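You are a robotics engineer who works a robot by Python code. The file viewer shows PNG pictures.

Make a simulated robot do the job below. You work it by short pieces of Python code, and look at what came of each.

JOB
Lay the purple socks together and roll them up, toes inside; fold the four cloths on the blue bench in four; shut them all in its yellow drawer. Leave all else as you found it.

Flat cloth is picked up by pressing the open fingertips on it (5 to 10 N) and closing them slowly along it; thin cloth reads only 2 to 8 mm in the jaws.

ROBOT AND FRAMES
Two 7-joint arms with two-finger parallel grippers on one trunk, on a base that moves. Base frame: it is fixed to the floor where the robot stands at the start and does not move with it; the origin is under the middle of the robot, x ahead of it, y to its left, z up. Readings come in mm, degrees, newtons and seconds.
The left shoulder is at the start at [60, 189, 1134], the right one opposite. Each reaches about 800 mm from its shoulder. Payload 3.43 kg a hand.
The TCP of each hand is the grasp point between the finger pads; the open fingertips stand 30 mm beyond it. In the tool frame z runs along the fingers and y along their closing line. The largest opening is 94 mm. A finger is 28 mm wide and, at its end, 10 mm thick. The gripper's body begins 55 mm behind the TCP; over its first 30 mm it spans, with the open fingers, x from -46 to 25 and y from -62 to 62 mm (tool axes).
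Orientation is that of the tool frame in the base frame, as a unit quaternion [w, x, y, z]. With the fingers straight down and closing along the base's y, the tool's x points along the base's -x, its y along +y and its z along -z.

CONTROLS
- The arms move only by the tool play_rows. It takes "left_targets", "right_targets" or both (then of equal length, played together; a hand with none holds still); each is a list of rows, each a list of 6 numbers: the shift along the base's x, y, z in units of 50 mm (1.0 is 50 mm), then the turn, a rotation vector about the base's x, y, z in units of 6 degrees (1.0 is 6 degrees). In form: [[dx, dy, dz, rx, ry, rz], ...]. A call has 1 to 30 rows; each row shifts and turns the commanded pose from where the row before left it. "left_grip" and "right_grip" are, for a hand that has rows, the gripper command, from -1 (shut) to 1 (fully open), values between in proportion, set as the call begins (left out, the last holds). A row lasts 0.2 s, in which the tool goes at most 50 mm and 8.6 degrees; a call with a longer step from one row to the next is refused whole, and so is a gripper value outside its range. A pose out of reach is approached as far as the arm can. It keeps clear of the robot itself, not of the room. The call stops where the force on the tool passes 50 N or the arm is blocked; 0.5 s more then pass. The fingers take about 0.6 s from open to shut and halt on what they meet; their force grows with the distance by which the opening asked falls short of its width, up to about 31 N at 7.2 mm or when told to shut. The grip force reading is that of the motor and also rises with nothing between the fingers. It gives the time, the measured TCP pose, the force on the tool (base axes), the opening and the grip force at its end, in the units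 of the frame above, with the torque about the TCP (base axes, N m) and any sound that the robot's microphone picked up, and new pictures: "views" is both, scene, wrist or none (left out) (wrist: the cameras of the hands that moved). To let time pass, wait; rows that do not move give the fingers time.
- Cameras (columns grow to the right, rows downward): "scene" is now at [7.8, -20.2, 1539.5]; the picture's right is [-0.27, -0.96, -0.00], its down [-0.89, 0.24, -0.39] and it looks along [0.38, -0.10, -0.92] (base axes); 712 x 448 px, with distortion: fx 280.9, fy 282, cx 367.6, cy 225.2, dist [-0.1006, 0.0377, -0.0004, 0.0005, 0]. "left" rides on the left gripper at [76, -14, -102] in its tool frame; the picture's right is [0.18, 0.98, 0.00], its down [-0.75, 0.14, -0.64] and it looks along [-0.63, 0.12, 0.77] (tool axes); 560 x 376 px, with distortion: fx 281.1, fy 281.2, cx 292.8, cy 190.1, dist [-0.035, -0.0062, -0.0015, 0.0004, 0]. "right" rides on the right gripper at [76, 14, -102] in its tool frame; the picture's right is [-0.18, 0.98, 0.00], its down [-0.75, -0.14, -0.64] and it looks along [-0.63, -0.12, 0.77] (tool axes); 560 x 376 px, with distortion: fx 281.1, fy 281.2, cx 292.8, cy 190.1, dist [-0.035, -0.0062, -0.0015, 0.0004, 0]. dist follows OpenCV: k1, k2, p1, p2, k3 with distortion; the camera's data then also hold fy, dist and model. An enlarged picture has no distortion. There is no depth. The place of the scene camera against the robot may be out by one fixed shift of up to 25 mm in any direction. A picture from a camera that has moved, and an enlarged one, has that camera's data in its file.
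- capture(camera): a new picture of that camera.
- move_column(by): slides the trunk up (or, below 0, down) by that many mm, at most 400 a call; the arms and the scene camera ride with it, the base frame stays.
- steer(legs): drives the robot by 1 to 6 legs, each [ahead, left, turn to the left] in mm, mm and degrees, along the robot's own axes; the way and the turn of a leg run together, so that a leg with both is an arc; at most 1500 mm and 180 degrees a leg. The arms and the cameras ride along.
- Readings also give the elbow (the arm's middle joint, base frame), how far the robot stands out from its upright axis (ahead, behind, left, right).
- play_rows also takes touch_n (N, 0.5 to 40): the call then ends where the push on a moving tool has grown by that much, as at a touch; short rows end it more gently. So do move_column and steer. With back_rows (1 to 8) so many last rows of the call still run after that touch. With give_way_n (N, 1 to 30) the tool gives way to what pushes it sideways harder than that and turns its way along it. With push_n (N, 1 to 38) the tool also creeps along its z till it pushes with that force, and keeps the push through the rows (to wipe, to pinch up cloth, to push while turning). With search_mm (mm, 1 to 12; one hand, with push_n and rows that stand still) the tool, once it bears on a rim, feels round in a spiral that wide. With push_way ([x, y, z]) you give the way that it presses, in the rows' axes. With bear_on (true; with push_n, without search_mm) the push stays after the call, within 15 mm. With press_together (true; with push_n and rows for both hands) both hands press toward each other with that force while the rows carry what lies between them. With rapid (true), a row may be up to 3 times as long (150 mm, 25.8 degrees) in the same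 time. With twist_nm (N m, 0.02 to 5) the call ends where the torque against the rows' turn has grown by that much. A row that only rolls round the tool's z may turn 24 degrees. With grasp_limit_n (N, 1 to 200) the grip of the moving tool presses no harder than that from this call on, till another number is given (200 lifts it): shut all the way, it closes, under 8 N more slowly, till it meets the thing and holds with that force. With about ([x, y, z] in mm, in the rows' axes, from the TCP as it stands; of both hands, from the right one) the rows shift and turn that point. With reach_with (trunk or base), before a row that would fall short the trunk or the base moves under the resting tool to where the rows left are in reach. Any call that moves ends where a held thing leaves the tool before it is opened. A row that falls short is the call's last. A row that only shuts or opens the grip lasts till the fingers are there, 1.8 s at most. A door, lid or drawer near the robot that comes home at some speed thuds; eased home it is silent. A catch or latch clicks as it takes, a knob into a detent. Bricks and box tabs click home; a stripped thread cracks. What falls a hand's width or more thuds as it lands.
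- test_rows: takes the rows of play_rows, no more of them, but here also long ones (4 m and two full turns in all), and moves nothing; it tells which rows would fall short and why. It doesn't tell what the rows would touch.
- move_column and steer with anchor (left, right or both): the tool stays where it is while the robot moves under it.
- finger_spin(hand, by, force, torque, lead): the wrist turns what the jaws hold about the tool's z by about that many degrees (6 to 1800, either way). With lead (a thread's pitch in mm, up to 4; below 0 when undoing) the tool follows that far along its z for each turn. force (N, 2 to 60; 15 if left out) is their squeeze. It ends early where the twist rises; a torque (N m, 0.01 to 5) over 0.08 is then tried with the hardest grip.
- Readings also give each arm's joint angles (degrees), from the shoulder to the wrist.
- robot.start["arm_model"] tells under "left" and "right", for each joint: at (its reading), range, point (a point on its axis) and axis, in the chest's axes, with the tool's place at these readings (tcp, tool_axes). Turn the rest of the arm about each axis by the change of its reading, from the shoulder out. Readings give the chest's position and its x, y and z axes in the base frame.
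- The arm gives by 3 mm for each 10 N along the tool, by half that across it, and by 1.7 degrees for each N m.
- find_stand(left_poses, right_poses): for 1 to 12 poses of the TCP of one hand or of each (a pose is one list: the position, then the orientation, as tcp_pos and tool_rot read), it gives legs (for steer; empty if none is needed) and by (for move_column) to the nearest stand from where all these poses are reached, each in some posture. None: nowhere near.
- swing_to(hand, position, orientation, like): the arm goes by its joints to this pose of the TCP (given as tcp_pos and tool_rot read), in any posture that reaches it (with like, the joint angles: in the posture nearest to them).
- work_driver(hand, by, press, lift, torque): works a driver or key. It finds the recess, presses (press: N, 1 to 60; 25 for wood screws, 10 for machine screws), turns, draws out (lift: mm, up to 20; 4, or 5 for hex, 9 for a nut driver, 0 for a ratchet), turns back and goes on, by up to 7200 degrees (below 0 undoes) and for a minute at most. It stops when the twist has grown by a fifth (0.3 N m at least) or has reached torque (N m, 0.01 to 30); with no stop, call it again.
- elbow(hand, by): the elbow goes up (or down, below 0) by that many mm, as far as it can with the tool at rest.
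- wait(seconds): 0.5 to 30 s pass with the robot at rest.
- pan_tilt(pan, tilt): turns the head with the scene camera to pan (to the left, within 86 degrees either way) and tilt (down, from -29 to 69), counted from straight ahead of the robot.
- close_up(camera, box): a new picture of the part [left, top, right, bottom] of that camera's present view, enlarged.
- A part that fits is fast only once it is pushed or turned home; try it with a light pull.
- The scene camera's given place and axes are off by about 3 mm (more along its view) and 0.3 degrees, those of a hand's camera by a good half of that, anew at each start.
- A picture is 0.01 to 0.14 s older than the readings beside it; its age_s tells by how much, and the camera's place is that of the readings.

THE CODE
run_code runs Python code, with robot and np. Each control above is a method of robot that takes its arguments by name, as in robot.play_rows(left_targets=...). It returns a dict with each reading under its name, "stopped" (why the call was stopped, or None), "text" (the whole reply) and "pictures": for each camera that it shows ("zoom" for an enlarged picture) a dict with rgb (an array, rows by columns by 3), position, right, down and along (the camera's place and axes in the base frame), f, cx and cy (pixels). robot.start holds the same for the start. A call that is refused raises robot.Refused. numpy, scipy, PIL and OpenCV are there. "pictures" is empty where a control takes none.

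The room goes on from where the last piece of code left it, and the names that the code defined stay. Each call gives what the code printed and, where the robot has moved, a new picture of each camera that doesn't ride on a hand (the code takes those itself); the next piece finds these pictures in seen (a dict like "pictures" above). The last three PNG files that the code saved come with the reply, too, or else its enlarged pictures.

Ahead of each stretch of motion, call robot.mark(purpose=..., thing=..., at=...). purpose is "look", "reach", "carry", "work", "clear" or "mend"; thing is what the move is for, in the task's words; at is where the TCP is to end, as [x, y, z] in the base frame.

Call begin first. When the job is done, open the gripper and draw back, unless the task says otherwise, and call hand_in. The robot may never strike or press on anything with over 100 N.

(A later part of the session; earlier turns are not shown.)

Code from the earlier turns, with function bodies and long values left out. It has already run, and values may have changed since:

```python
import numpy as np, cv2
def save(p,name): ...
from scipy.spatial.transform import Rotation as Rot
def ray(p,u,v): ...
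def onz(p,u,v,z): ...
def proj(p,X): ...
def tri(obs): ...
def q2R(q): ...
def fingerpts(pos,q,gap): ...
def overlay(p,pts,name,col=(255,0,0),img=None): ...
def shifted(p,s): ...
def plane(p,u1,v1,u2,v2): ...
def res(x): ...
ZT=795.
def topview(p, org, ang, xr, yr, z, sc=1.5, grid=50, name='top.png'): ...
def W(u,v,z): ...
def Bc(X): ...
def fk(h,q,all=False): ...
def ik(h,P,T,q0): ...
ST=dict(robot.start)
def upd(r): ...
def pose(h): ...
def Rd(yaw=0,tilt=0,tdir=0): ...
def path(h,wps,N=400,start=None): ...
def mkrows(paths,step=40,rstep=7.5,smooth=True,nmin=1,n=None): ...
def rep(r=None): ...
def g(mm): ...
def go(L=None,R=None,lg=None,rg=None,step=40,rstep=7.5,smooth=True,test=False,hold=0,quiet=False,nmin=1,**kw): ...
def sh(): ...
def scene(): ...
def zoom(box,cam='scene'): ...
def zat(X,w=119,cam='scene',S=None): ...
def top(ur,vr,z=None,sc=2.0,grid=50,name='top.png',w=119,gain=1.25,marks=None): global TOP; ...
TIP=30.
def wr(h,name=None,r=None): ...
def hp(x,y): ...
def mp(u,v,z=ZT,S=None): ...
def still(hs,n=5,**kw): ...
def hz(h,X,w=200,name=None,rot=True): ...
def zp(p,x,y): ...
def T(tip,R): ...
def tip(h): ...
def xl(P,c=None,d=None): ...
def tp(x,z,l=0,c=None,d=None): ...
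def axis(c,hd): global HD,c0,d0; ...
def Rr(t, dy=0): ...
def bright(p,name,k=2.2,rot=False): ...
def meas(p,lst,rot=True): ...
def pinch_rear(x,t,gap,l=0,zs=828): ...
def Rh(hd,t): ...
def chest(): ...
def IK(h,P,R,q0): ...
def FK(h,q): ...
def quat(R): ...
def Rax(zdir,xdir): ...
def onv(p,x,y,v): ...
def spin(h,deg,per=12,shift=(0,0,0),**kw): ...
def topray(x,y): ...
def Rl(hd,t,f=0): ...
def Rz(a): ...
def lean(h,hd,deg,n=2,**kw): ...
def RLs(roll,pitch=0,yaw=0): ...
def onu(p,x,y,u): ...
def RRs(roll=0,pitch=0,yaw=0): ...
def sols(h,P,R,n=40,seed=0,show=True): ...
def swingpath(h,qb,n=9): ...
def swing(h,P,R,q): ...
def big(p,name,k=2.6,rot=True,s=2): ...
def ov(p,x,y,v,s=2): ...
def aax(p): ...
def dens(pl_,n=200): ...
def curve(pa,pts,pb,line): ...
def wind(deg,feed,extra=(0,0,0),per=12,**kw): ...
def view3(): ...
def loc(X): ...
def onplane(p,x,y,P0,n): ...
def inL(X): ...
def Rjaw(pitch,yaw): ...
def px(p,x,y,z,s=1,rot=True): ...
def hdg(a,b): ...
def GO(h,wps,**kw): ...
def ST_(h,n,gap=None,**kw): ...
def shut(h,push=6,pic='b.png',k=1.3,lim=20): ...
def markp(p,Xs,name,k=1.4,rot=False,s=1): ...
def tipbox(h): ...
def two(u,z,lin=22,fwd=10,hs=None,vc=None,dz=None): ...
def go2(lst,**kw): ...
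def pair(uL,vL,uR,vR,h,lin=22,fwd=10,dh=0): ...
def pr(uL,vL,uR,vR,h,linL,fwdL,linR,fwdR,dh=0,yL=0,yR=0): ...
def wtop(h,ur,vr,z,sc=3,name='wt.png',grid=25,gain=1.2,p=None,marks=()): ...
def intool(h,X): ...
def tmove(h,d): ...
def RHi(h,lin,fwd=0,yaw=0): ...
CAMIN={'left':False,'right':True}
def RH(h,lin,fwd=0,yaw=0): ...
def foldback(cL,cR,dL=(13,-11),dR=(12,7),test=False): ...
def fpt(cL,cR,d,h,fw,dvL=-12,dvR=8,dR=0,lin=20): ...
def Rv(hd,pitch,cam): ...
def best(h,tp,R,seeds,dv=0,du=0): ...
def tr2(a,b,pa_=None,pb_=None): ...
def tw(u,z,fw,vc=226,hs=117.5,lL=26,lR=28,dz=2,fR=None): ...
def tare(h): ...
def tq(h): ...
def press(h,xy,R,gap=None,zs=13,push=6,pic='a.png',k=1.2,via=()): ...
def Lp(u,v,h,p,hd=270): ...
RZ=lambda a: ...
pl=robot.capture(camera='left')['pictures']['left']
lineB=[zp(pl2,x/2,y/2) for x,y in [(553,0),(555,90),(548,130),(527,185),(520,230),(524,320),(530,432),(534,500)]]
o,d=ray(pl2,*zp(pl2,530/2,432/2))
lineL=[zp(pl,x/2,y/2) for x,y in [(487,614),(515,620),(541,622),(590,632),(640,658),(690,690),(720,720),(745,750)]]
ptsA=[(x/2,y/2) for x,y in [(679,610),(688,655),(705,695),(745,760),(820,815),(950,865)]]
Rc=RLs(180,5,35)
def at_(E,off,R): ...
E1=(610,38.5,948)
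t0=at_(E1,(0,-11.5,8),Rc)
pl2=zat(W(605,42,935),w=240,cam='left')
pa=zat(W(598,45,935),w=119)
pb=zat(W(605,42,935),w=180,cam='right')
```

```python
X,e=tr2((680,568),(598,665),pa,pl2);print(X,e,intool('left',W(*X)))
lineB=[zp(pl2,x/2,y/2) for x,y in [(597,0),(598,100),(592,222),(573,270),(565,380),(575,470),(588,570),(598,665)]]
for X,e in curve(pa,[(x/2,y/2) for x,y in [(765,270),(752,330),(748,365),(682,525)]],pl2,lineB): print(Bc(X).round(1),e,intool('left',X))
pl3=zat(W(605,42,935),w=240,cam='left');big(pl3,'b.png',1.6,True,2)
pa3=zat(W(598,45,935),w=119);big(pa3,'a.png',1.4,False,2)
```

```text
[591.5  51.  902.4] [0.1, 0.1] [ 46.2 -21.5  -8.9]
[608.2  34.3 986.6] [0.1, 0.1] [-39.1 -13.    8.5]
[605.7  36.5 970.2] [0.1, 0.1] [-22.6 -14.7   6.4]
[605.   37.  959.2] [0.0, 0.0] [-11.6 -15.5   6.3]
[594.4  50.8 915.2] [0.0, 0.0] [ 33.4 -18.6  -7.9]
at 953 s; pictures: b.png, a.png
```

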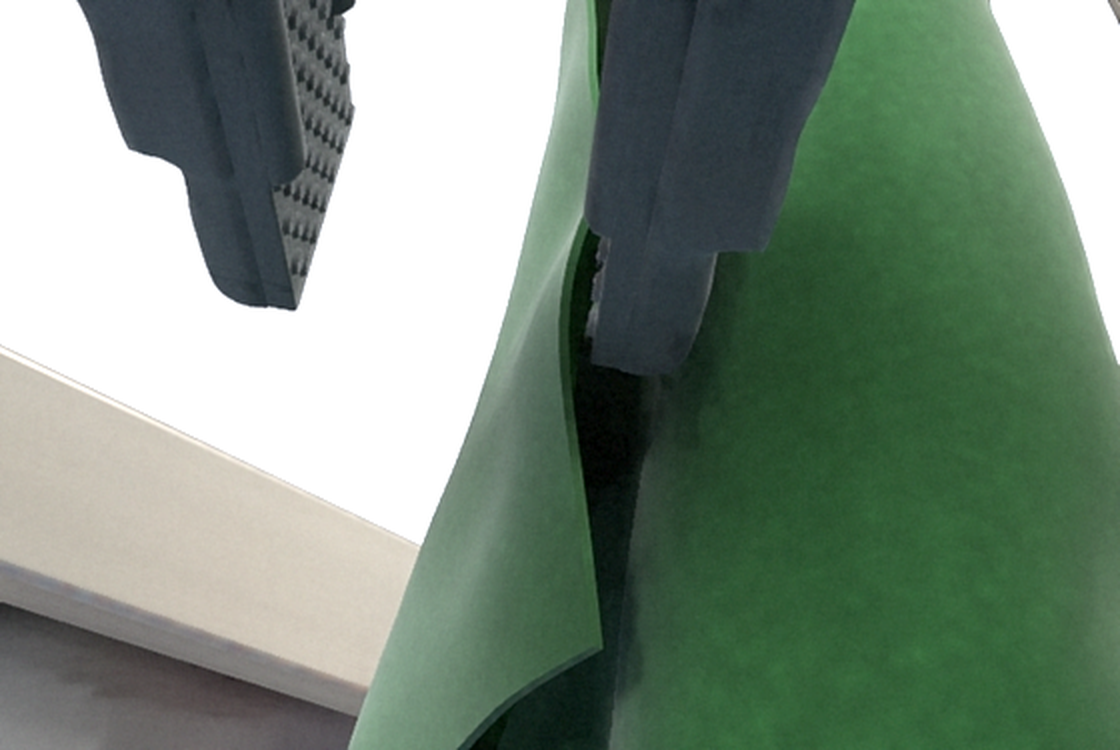

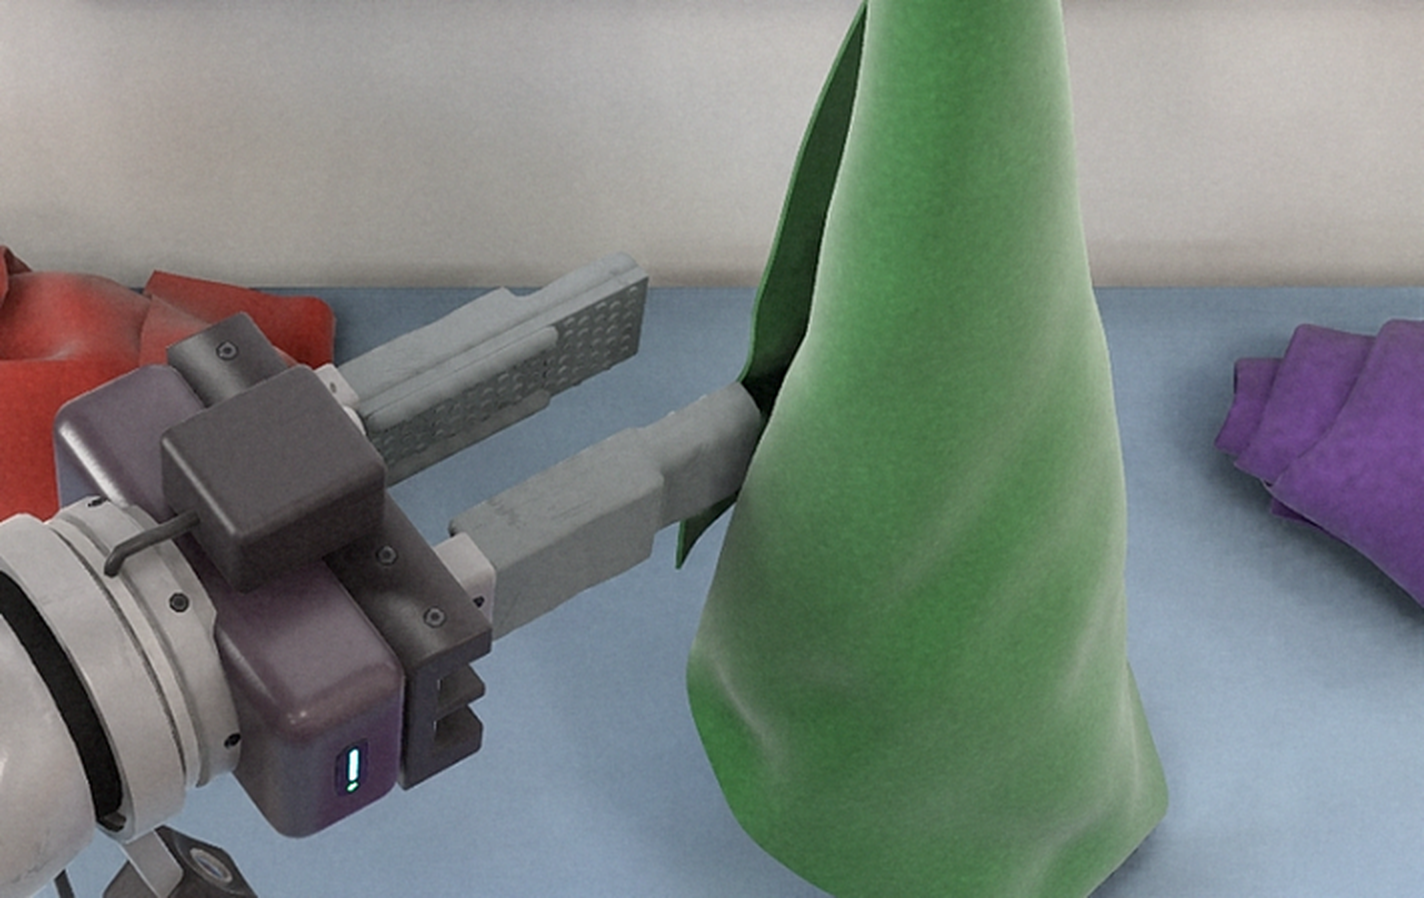

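```python
r=go(L=[tmove('left',d) for d in [(2,-3,6),(8,-3.5,15),(22,-5,15),(38,-7,12)]],step=7,hold=2)
pl2=zat(W(595,48,905),w=240,cam='left');big(pl2,'b.png',1.6,True,2)
pa=zat(W(598,45,915),w=119);big(pa,'a.png',1.4,False,2)
```

```text
left: uvz [598.7  65.5 912. ] z[ 0.57 -0.82 -0.07] y[0.82 0.57 0.05] F [-0.7 -0.2 -0.2] gap 31.7 gf 0.1 q [-5, 42, 57, 79, -50, -85, -2]
right: uvz [ 584.4   -3.1 1165.3] z[ 0.51 -0.07 -0.86] y[0.77 0.49 0.42] F [ 0.4  0.3 -0.7] gap 1.3 gf 19.0 q [-24, 2, 10, 107, -27, 36, 104]
t 954.6 stopped None
["left joints allow a turn about the tool's z of: [180.0, -180.0]"]
at 955 s; pictures: scene, b.png, a.png
```

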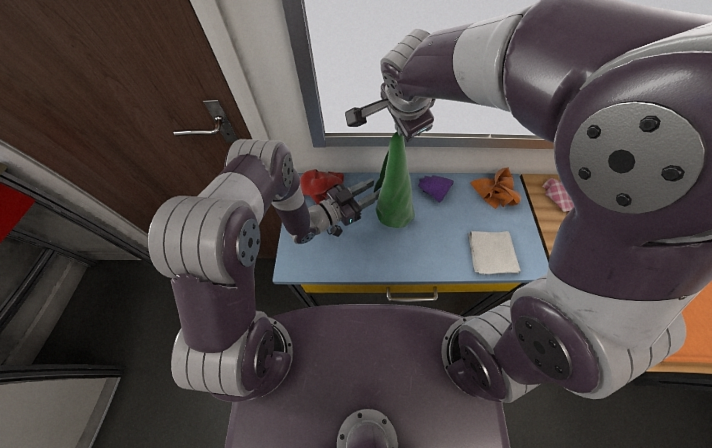

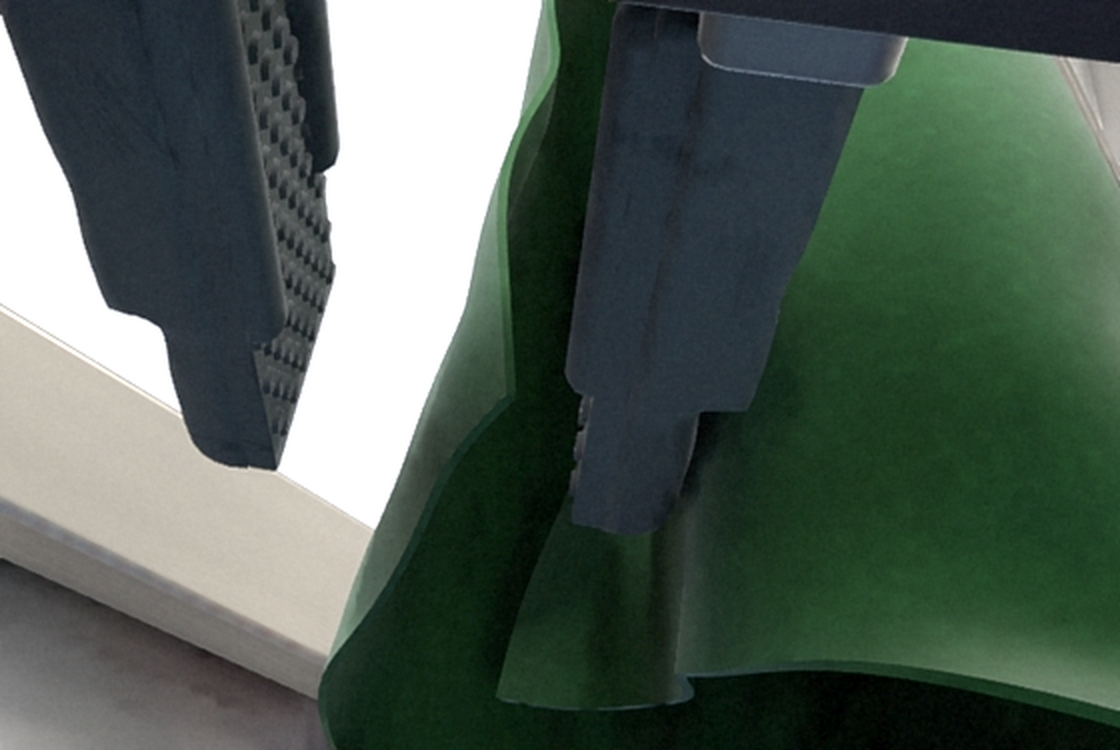

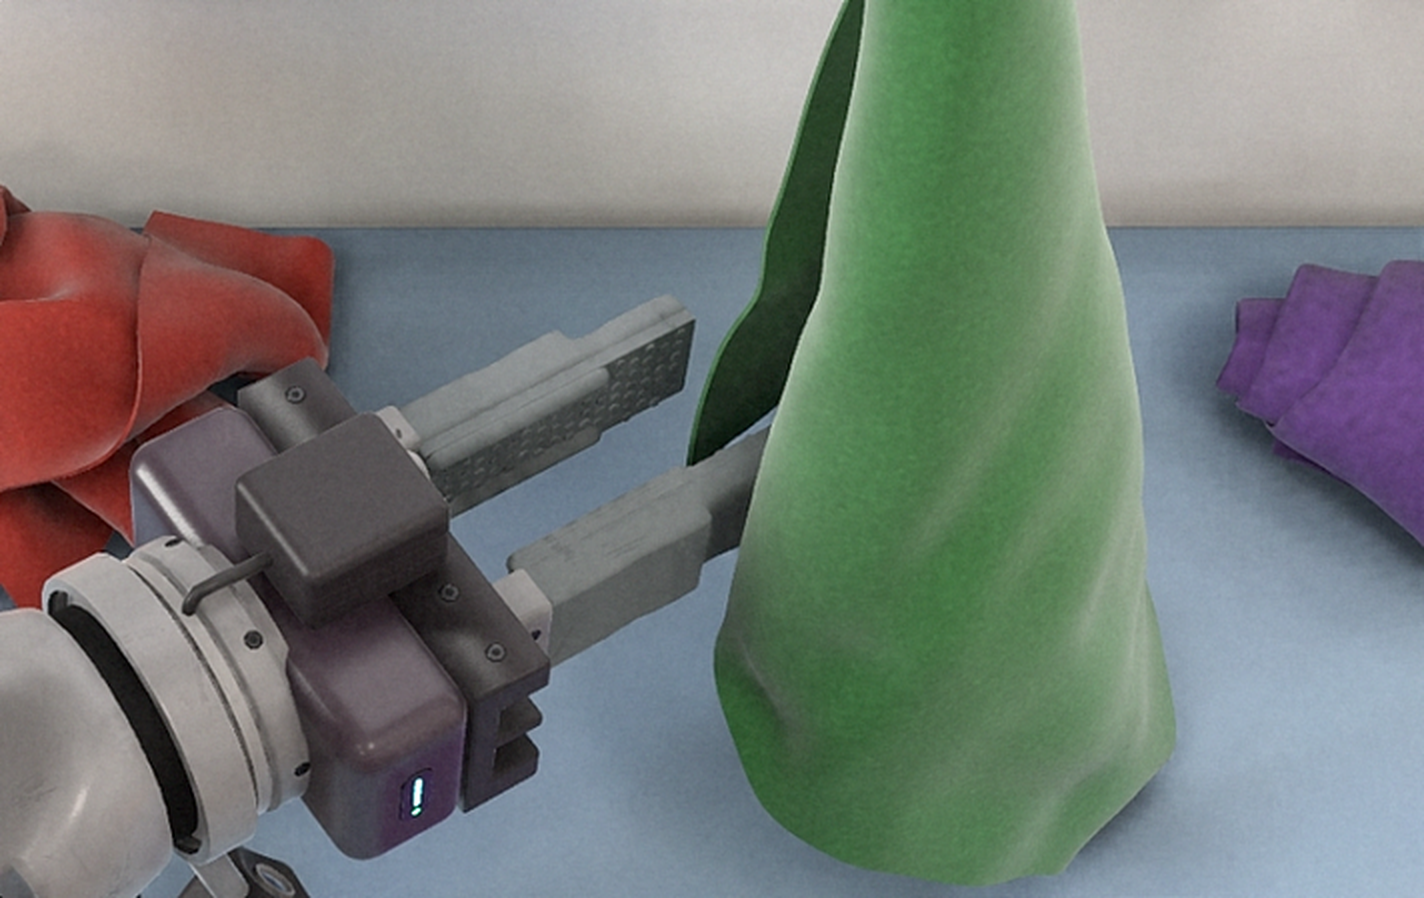

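```python
o,d=ray(pl2,*zp(pl2,512/2,398/2))
for t in (125,130,135,140,145,150): X=o+d*t;print(t,Bc(X).round(1),intool('left',X),(proj(pa,X)[0]*2).round(0))
lineB=[zp(pl2,x/2,y/2) for x,y in [(552,0),(555,60),(540,110),(512,160),(503,210),(508,300),(512,398)]]
for X,e in curve(pa,[(x/2,y/2) for x,y in [(757,295),(722,345),(700,410),(691,462)]],pl2,lineB): print(Bc(X).round(1),e,intool('left',X))
```

```text
125 [593.7  56.8 897.1] [ 14.1  -9.9 -24.8] [655. 515.]
130 [596.3  53.2 899.3] [ 11.6  -9.7 -20.5] [670. 500.]
135 [598.9  49.5 901.5] [  9.1  -9.5 -16.2] [686. 485.]
140 [601.6  45.9 903.7] [  6.6  -9.3 -11.8] [702. 470.]
145 [604.2  42.3 905.9] [ 4.  -9.1 -7.5] [717. 455.]
150 [606.8  38.6 908.1] [ 1.5 -8.9 -3.2] [733. 440.]
[610.   34.8 956.6] [0.0, 0.0] [-47.1  -6.   -1.6]
[607.3  42.2 942.7] [0.0, 0.0] [-32.6  -4.7  -8.2]
[604.3  46.6 922.8] [0.0, 0.0] [-12.4  -5.6 -12.2]
[600.7  48.4 908.1] [0.0, 0.0] [  2.4  -8.4 -14.7]
at 955 s; pictures: none, as the robot has not moved
```

```python
r=go(L=[tmove('left',(0,-4,1))],lg=0,step=2,hold=3,grasp_limit_n=20)
pl2=zat(W(*tip('left')),w=240,cam='left');big(pl2,'b.png',1.8,True,2)
pa=zat(W(598,45,915),w=119);big(pa,'a.png',1.4,False,2)
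```

```text
left: uvz [595.3  62.  911.6] z[ 0.57 -0.82 -0.06] y[0.82 0.57 0.05] F [-0.7 -0.4 -0.5] gap 2.1 gf 19.4 q [-6, 42, 58, 79, -49, -86, -2]
right: uvz [ 584.3   -3.2 1165.3] z[ 0.51 -0.07 -0.86] y[0.77 0.48 0.42] F [ 0.2  0.6 -0.8] gap 1.3 gf 19.4 q [-24, 2, 10, 107, -27, 36, 104]
t 956.6 stopped None
["left joints allow a turn about the tool's z of: [180.0, -180.0]"]
at 957 s; pictures: scene, b.png, a.png
```

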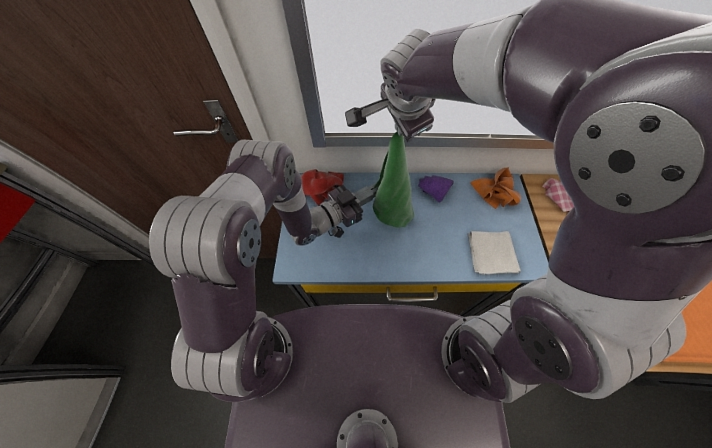

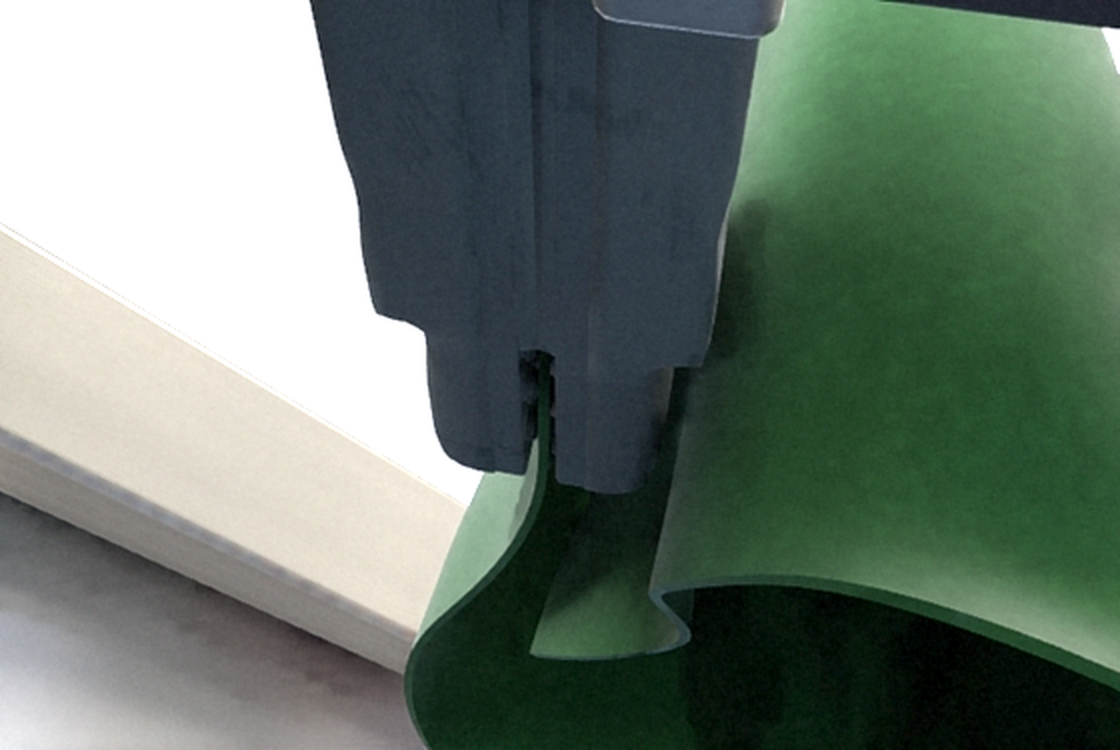

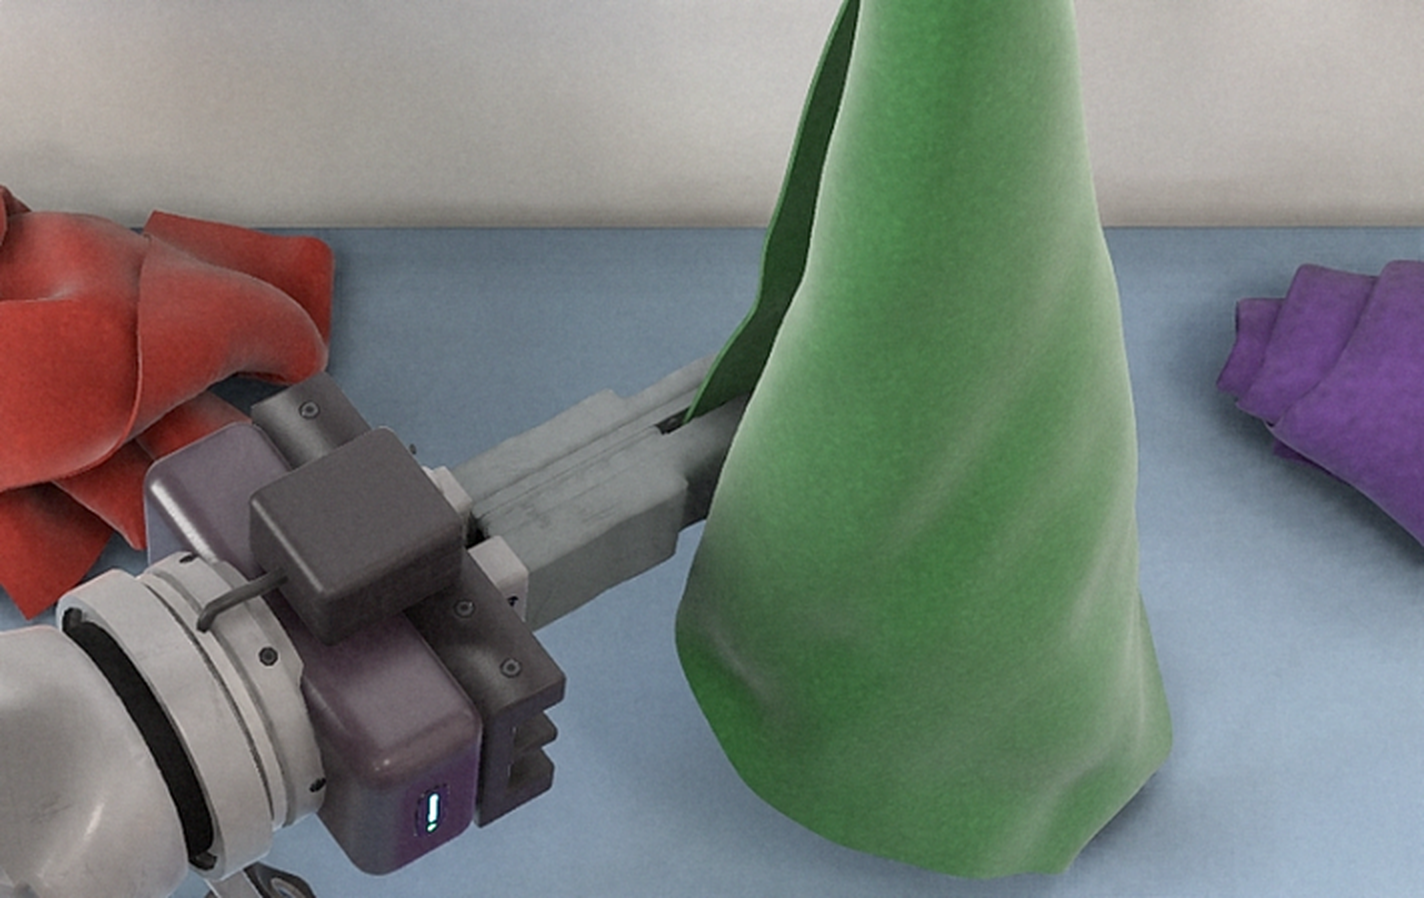

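```python
CAMIN['right']=False
from scipy.spatial.transform import Slerp
k=dict(vc=218,dz=14)
Ra=pose('right')[1];Rb=RH('right',28,14);sl=Slerp([0,1],Rot.concatenate([Ra,Rb]))
SP=[(T((600,112,950),RH('left',74,8,24)),T((582,14,1158),sl(0.25))),
    (T((588,188,995),RH('left',60,10,12)),T((560,45,1168),sl(0.5))),
    (T((545,280,1038),RH('left',40,13)),T((530,80,1138),sl(0.78))),
    tw(500,1078,14,**k)]
def tp_(p): return Bc(p[0]+p[1].as_matrix()[:,2]*TIP)
def chk(lst):
    qs={h:np.array(ST[h+'_joint angles'],float) for h in('left','right')}
    for a,b in lst:
        s=f"d {np.linalg.norm(tp_(a)-tp_(b)):.0f} "
        for h,p in(('left',a),('right',b)):
            q,e=IK(h,p[0],p[1],qs[h]);qs[h]=q;s+=f"{h} {q.round(0).astype(int).tolist()} e{e:.1f} "
        print(s)
LAY=[tw(385,1065,6,**k),tw(362,1030,4,**k),tw(362,1008,4,**k),tw(440,1010,5,**k),tw(510,1008,6,**k),tw(605,917,8,**k)]
cL=(605-0,343);cR=(605,93)
chk(SP+LAY)
go2(SP+LAY,test=True)
```

```text
d 231 left [10, 28, 52, 89, -77, -71, 3] e0.0 right [-22, -5, 9, 116, -18, 24, 59] e0.0 
d 226 left [20, 20, 41, 91, -106, -65, 19] e0.0 right [-20, -11, 14, 116, 15, 23, -8] e0.0 
d 224 left [28, 9, 34, 95, -133, -63, 28] e0.0 right [-19, -15, 26, 110, 37, 31, -68] e0.0 
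d 235 left [34, -5, 30, 102, -146, -60, 34] e0.0 right [-22, -13, 33, 107, 38, 36, -100] e0.0 
d 235 left [44, -16, 32, 117, -155, -64, 30] e0.0 right [-30, -18, 20, 131, 41, 34, -93] e0.0 
d 235 left [47, -16, 36, 120, -156, -59, 26] e0.0 right [-32, -18, 25, 135, 50, 28, -101] e0.0 
d 235 left [47, -14, 39, 120, -155, -55, 24] e0.0 right [-33, -18, 31, 134, 58, 26, -110] e0.0 
d 235 left [36, -4, 36, 109, -151, -55, 32] e0.0 right [-24, -6, 29, 121, 52, 30, -112] e0.0 
d 235 left [30, 7, 33, 98, -149, -55, 38] e0.0 right [-19, 5, 26, 109, 48, 34, -111] e0.0 
d 235 left [24, 30, 32, 79, -143, -49, 37] e0.0 right [-15, 28, 28, 88, 54, 32, -123] e0.0 
32 every row is in reach
at 957 s; pictures: scene
```

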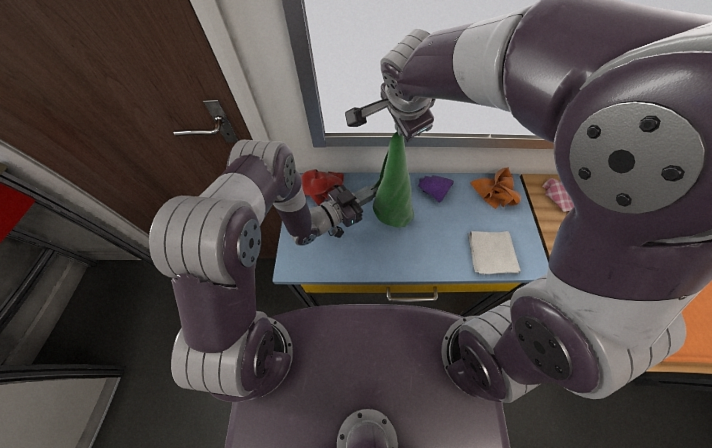

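```python
robot.mark(purpose='work',thing='green cloth: spread it by two corners',at=SP[-1][0][0].tolist())
r=go2(SP,step=30,rstep=7,hold=2)
pa=zat(W(505,218,980),w=230);big(pa,'a.png',1.3,False,2)
pl=robot.capture(camera='left')['pictures']['left'];big(pl,'b.png',1.3,True,2)
pb=robot.capture(camera='right')['pictures']['right'];big(pb,'c.png',1.3,True,2)
```

```text
left: uvz [ 493.7  347.7 1103.4] z[ 0.21 -0.44 -0.87] y[ 0.97 -0.    0.24] F [-0.3 -6.5 -0.7] gap 2.1 gf 18.9 q [34, -4, 29, 104, -146, -60, 34]
right: uvz [ 493.    88.7 1117.5] z[ 0.21  0.47 -0.86] y[-0.97 -0.   -0.24] F [-0.4  6.7  0.1] gap 1.3 gf 19.6 q [-22, -3, 17, 117, 42, 33, -104]
t 961.6 stopped None
["left joints allow a turn about the tool's z of: [210.0, -140.0]", "right joints allow a turn about the tool's z of: [270.0, -70.0]"]
at 964 s; pictures: scene, a.png, b.png, c.png
```

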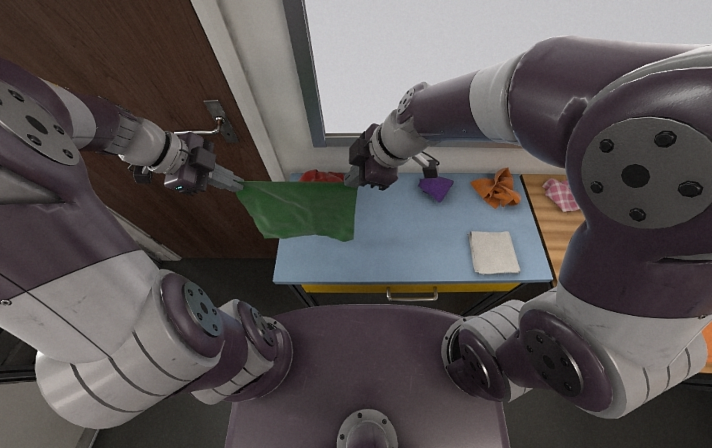

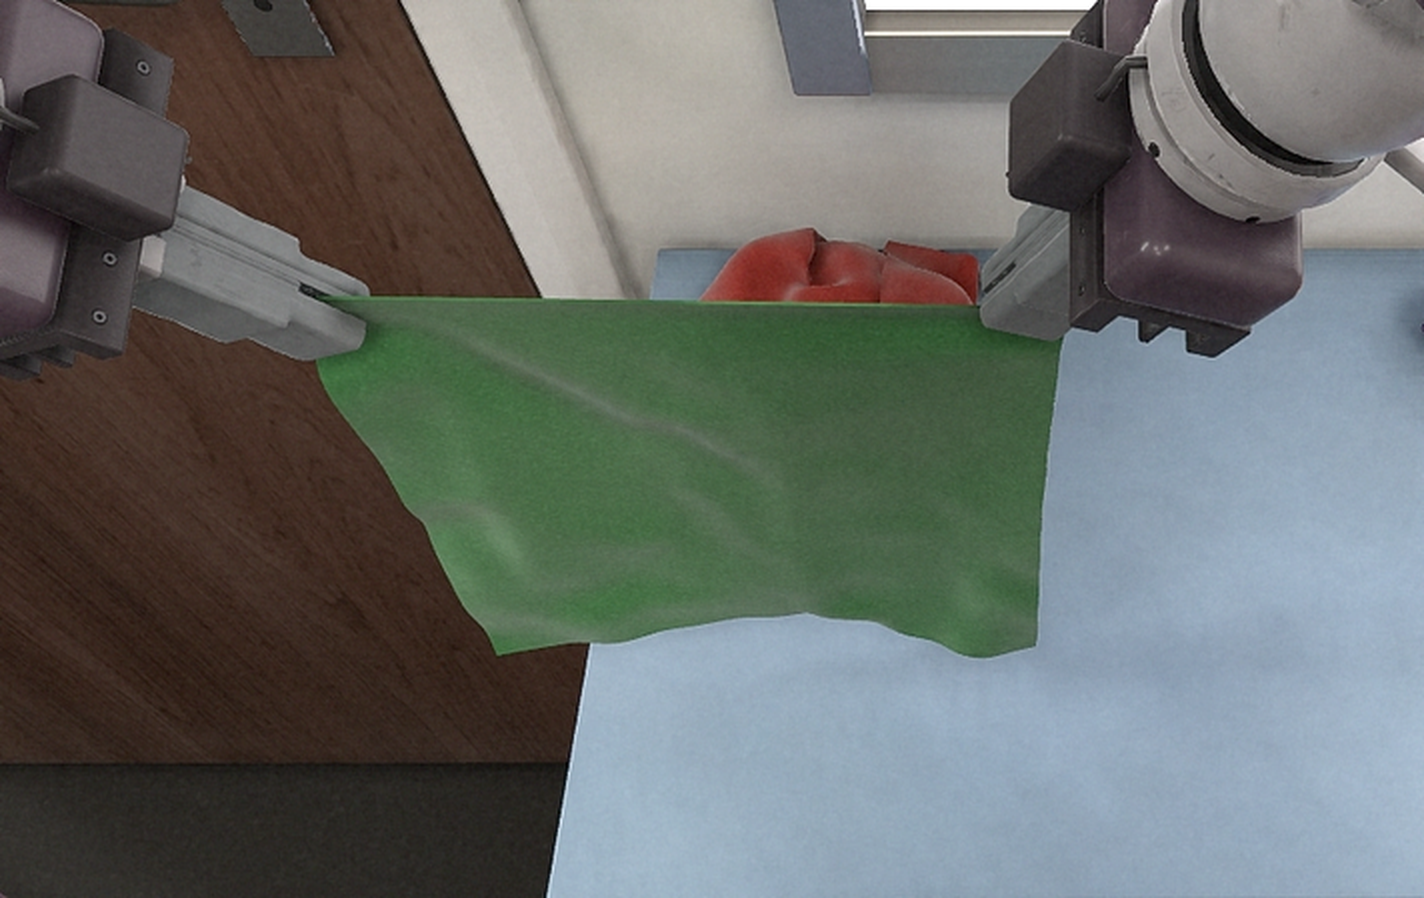

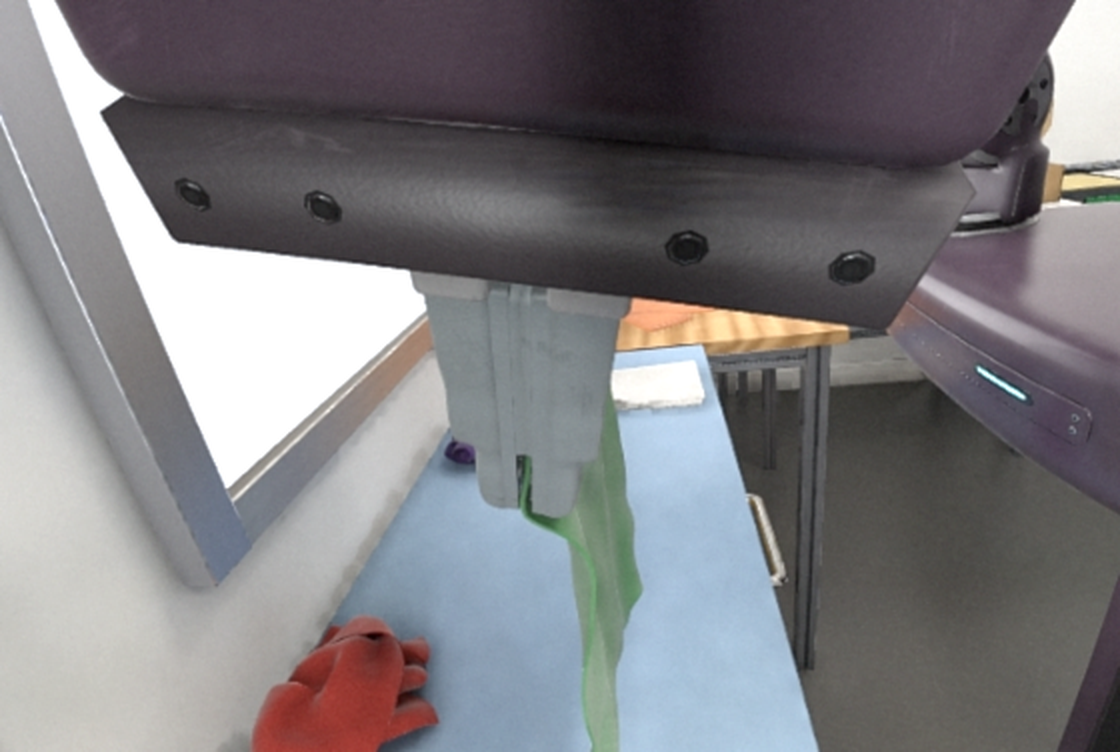

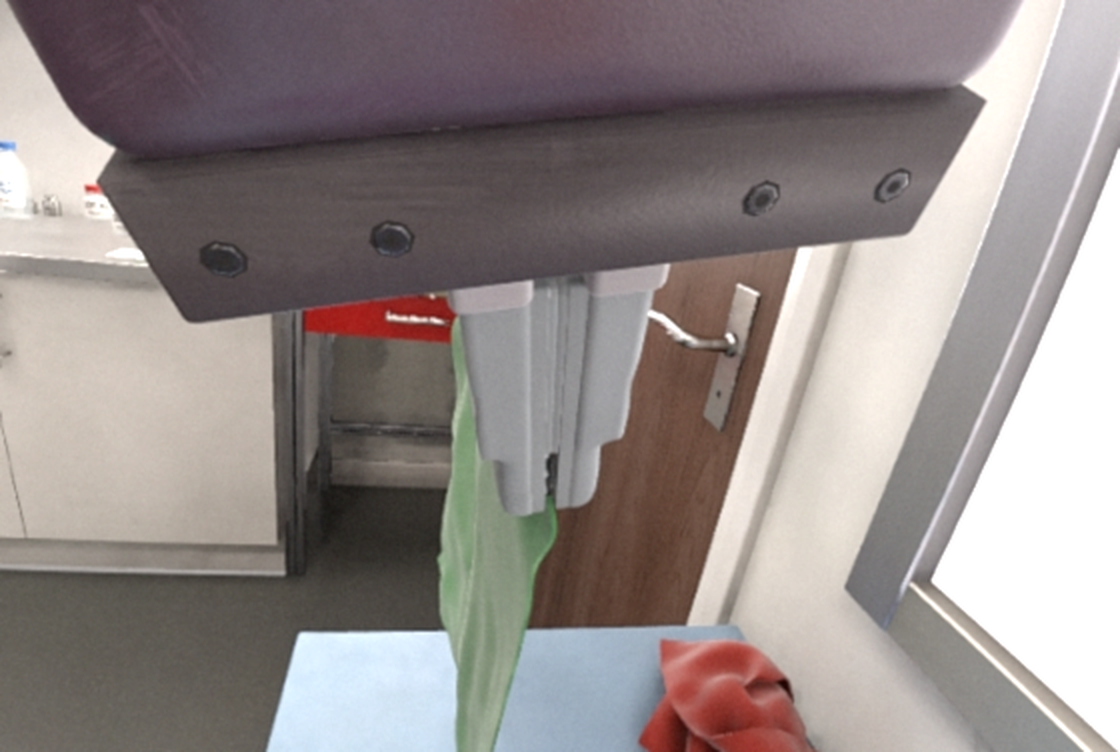

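```python
for p_ in [(498,654),(1036,645),(805,613),(322,296),(318,365),(1062,340),(980,304)]:
    print(p_,onu(pa,p_[0]/2,p_[1]/2,500))
print(tr2((498,654),(595,750),pa,pl) )
print(tip('left'),tip('right'))
```

```text
(498, 654) [500. 363. 816.]
(1036, 645) [500. 106. 824.]
(805, 613) [500. 210. 857.]
(322, 296) [ 500.  336. 1084.]
(318, 365) [ 500.  354. 1046.]
(1062, 340) [ 500.   87. 1060.]
(980, 304) [ 500.  114. 1080.]
(array([478. , 318.6, 913.3]), [25.6, 25.6])
[ 500.07913233  334.52328087 1077.24773148] [ 499.25320917  102.86396519 1091.82021268]
at 964 s; pictures: none, as the robot has not moved
```

```python
k=dict(vc=215,dz=18,hs=114)
LAY=[tw(385,1065,6,**k),tw(362,1030,4,**k),tw(362,1008,4,**k)]
LAY2=[tw(440,1010,5,**k),tw(510,1008,6,**k),tw(600,917,8,**k)]
robot.mark(purpose='work',thing='green cloth: lay it flat',at=LAY2[-1][0][0].tolist())
r=go2(LAY,step=26,hold=1)
pa=zat(W(380,218,880),w=230);big(pa,'a.png',1.3,False,2)
pl=robot.capture(camera='left')['pictures']['left'];big(pl,'b.png',1.3,True,2)
```

```text
left: uvz [ 358.8  342.7 1035.2] z[ 0.06 -0.44 -0.9 ] y[ 1.   -0.    0.07] F [-0.7 -4.1 -0.7] gap 2.1 gf 19.1 q [46, -2, 19, 133, -153, -50, 21]
right: uvz [ 359.5   85.6 1052.6] z[ 0.07  0.47 -0.88] y[-1.   -0.   -0.08] F [-0.8  4.2  0.3] gap 1.3 gf 18.8 q [-33, -15, 25, 137, 59, 25, -111]
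t 965.8 stopped None
["left joints allow a turn about the tool's z of: [190.0, -150.0]", "right joints allow a turn about the tool's z of: [290.0, -60.0]"]
at 968 s; pictures: scene, a.png, b.png
```

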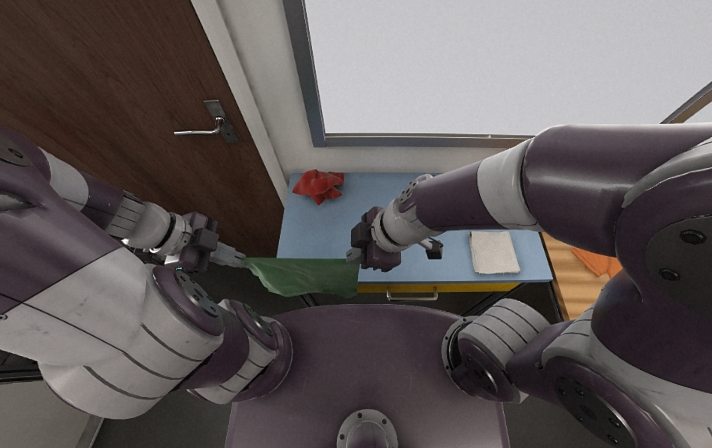

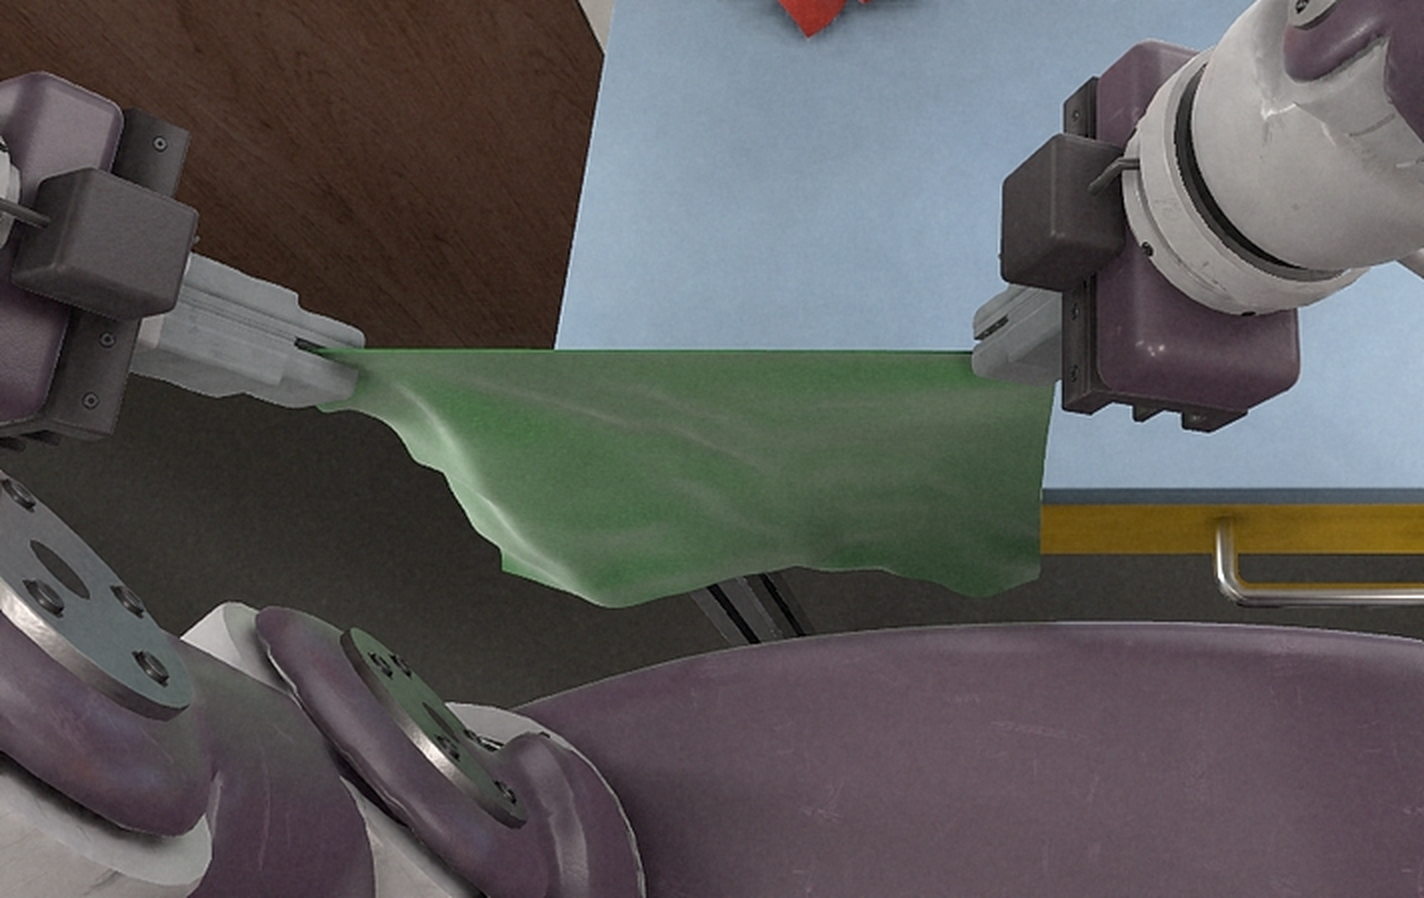

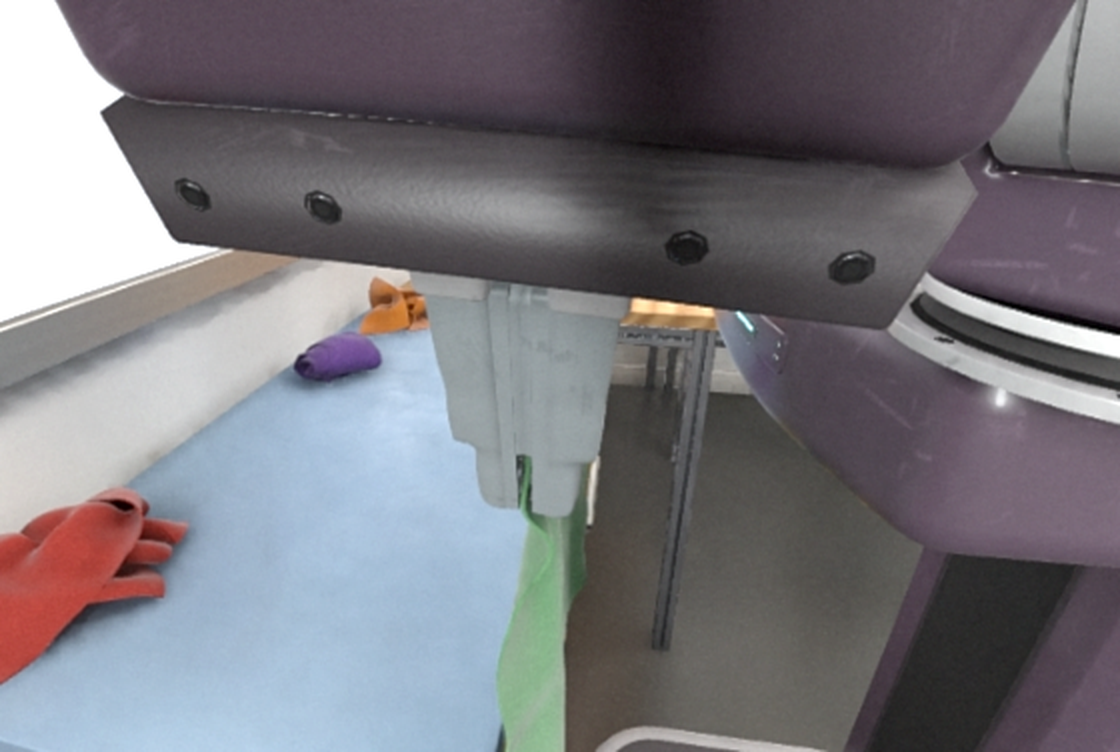

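```python
k=dict(vc=214,dz=18,hs=113)
LAY2=[tw(440,1010,5,**k),tw(510,1008,6,**k),tw(600,917,8,**k)]
r=go2(LAY2,step=22,hold=1)
top((380,680),(40,400),z=800,sc=3,name='a.png')
pl=robot.capture(camera='left')['pictures']['left'];big(pl,'b.png',1.3,True,2)
pb=robot.capture(camera='right')['pictures']['right'];big(pb,'c.png',1.3,True,2);print(ZT)
```

```text
left: uvz [597.4 341.3 944.1] z[ 0.12 -0.44 -0.89] y[0.99 0.   0.13] F [-0.1 -2.4 -0.6] gap 2.1 gf 18.9 q [24, 37, 17, 91, -141, -46, 34]
right: uvz [597.4  86.7 961.3] z[ 0.12  0.47 -0.87] y[-0.99  0.   -0.14] F [-0.6  2.8  0.4] gap 1.3 gf 19.1 q [-15, 31, 21, 95, 56, 31, -125]
t 972.1 stopped None
["left joints allow a turn about the tool's z of: [210.0, -140.0]", "right joints allow a turn about the tool's z of: [300.0, -50.0]"]
795.0
at 972 s; pictures: scene, a.png, b.png, c.png
```

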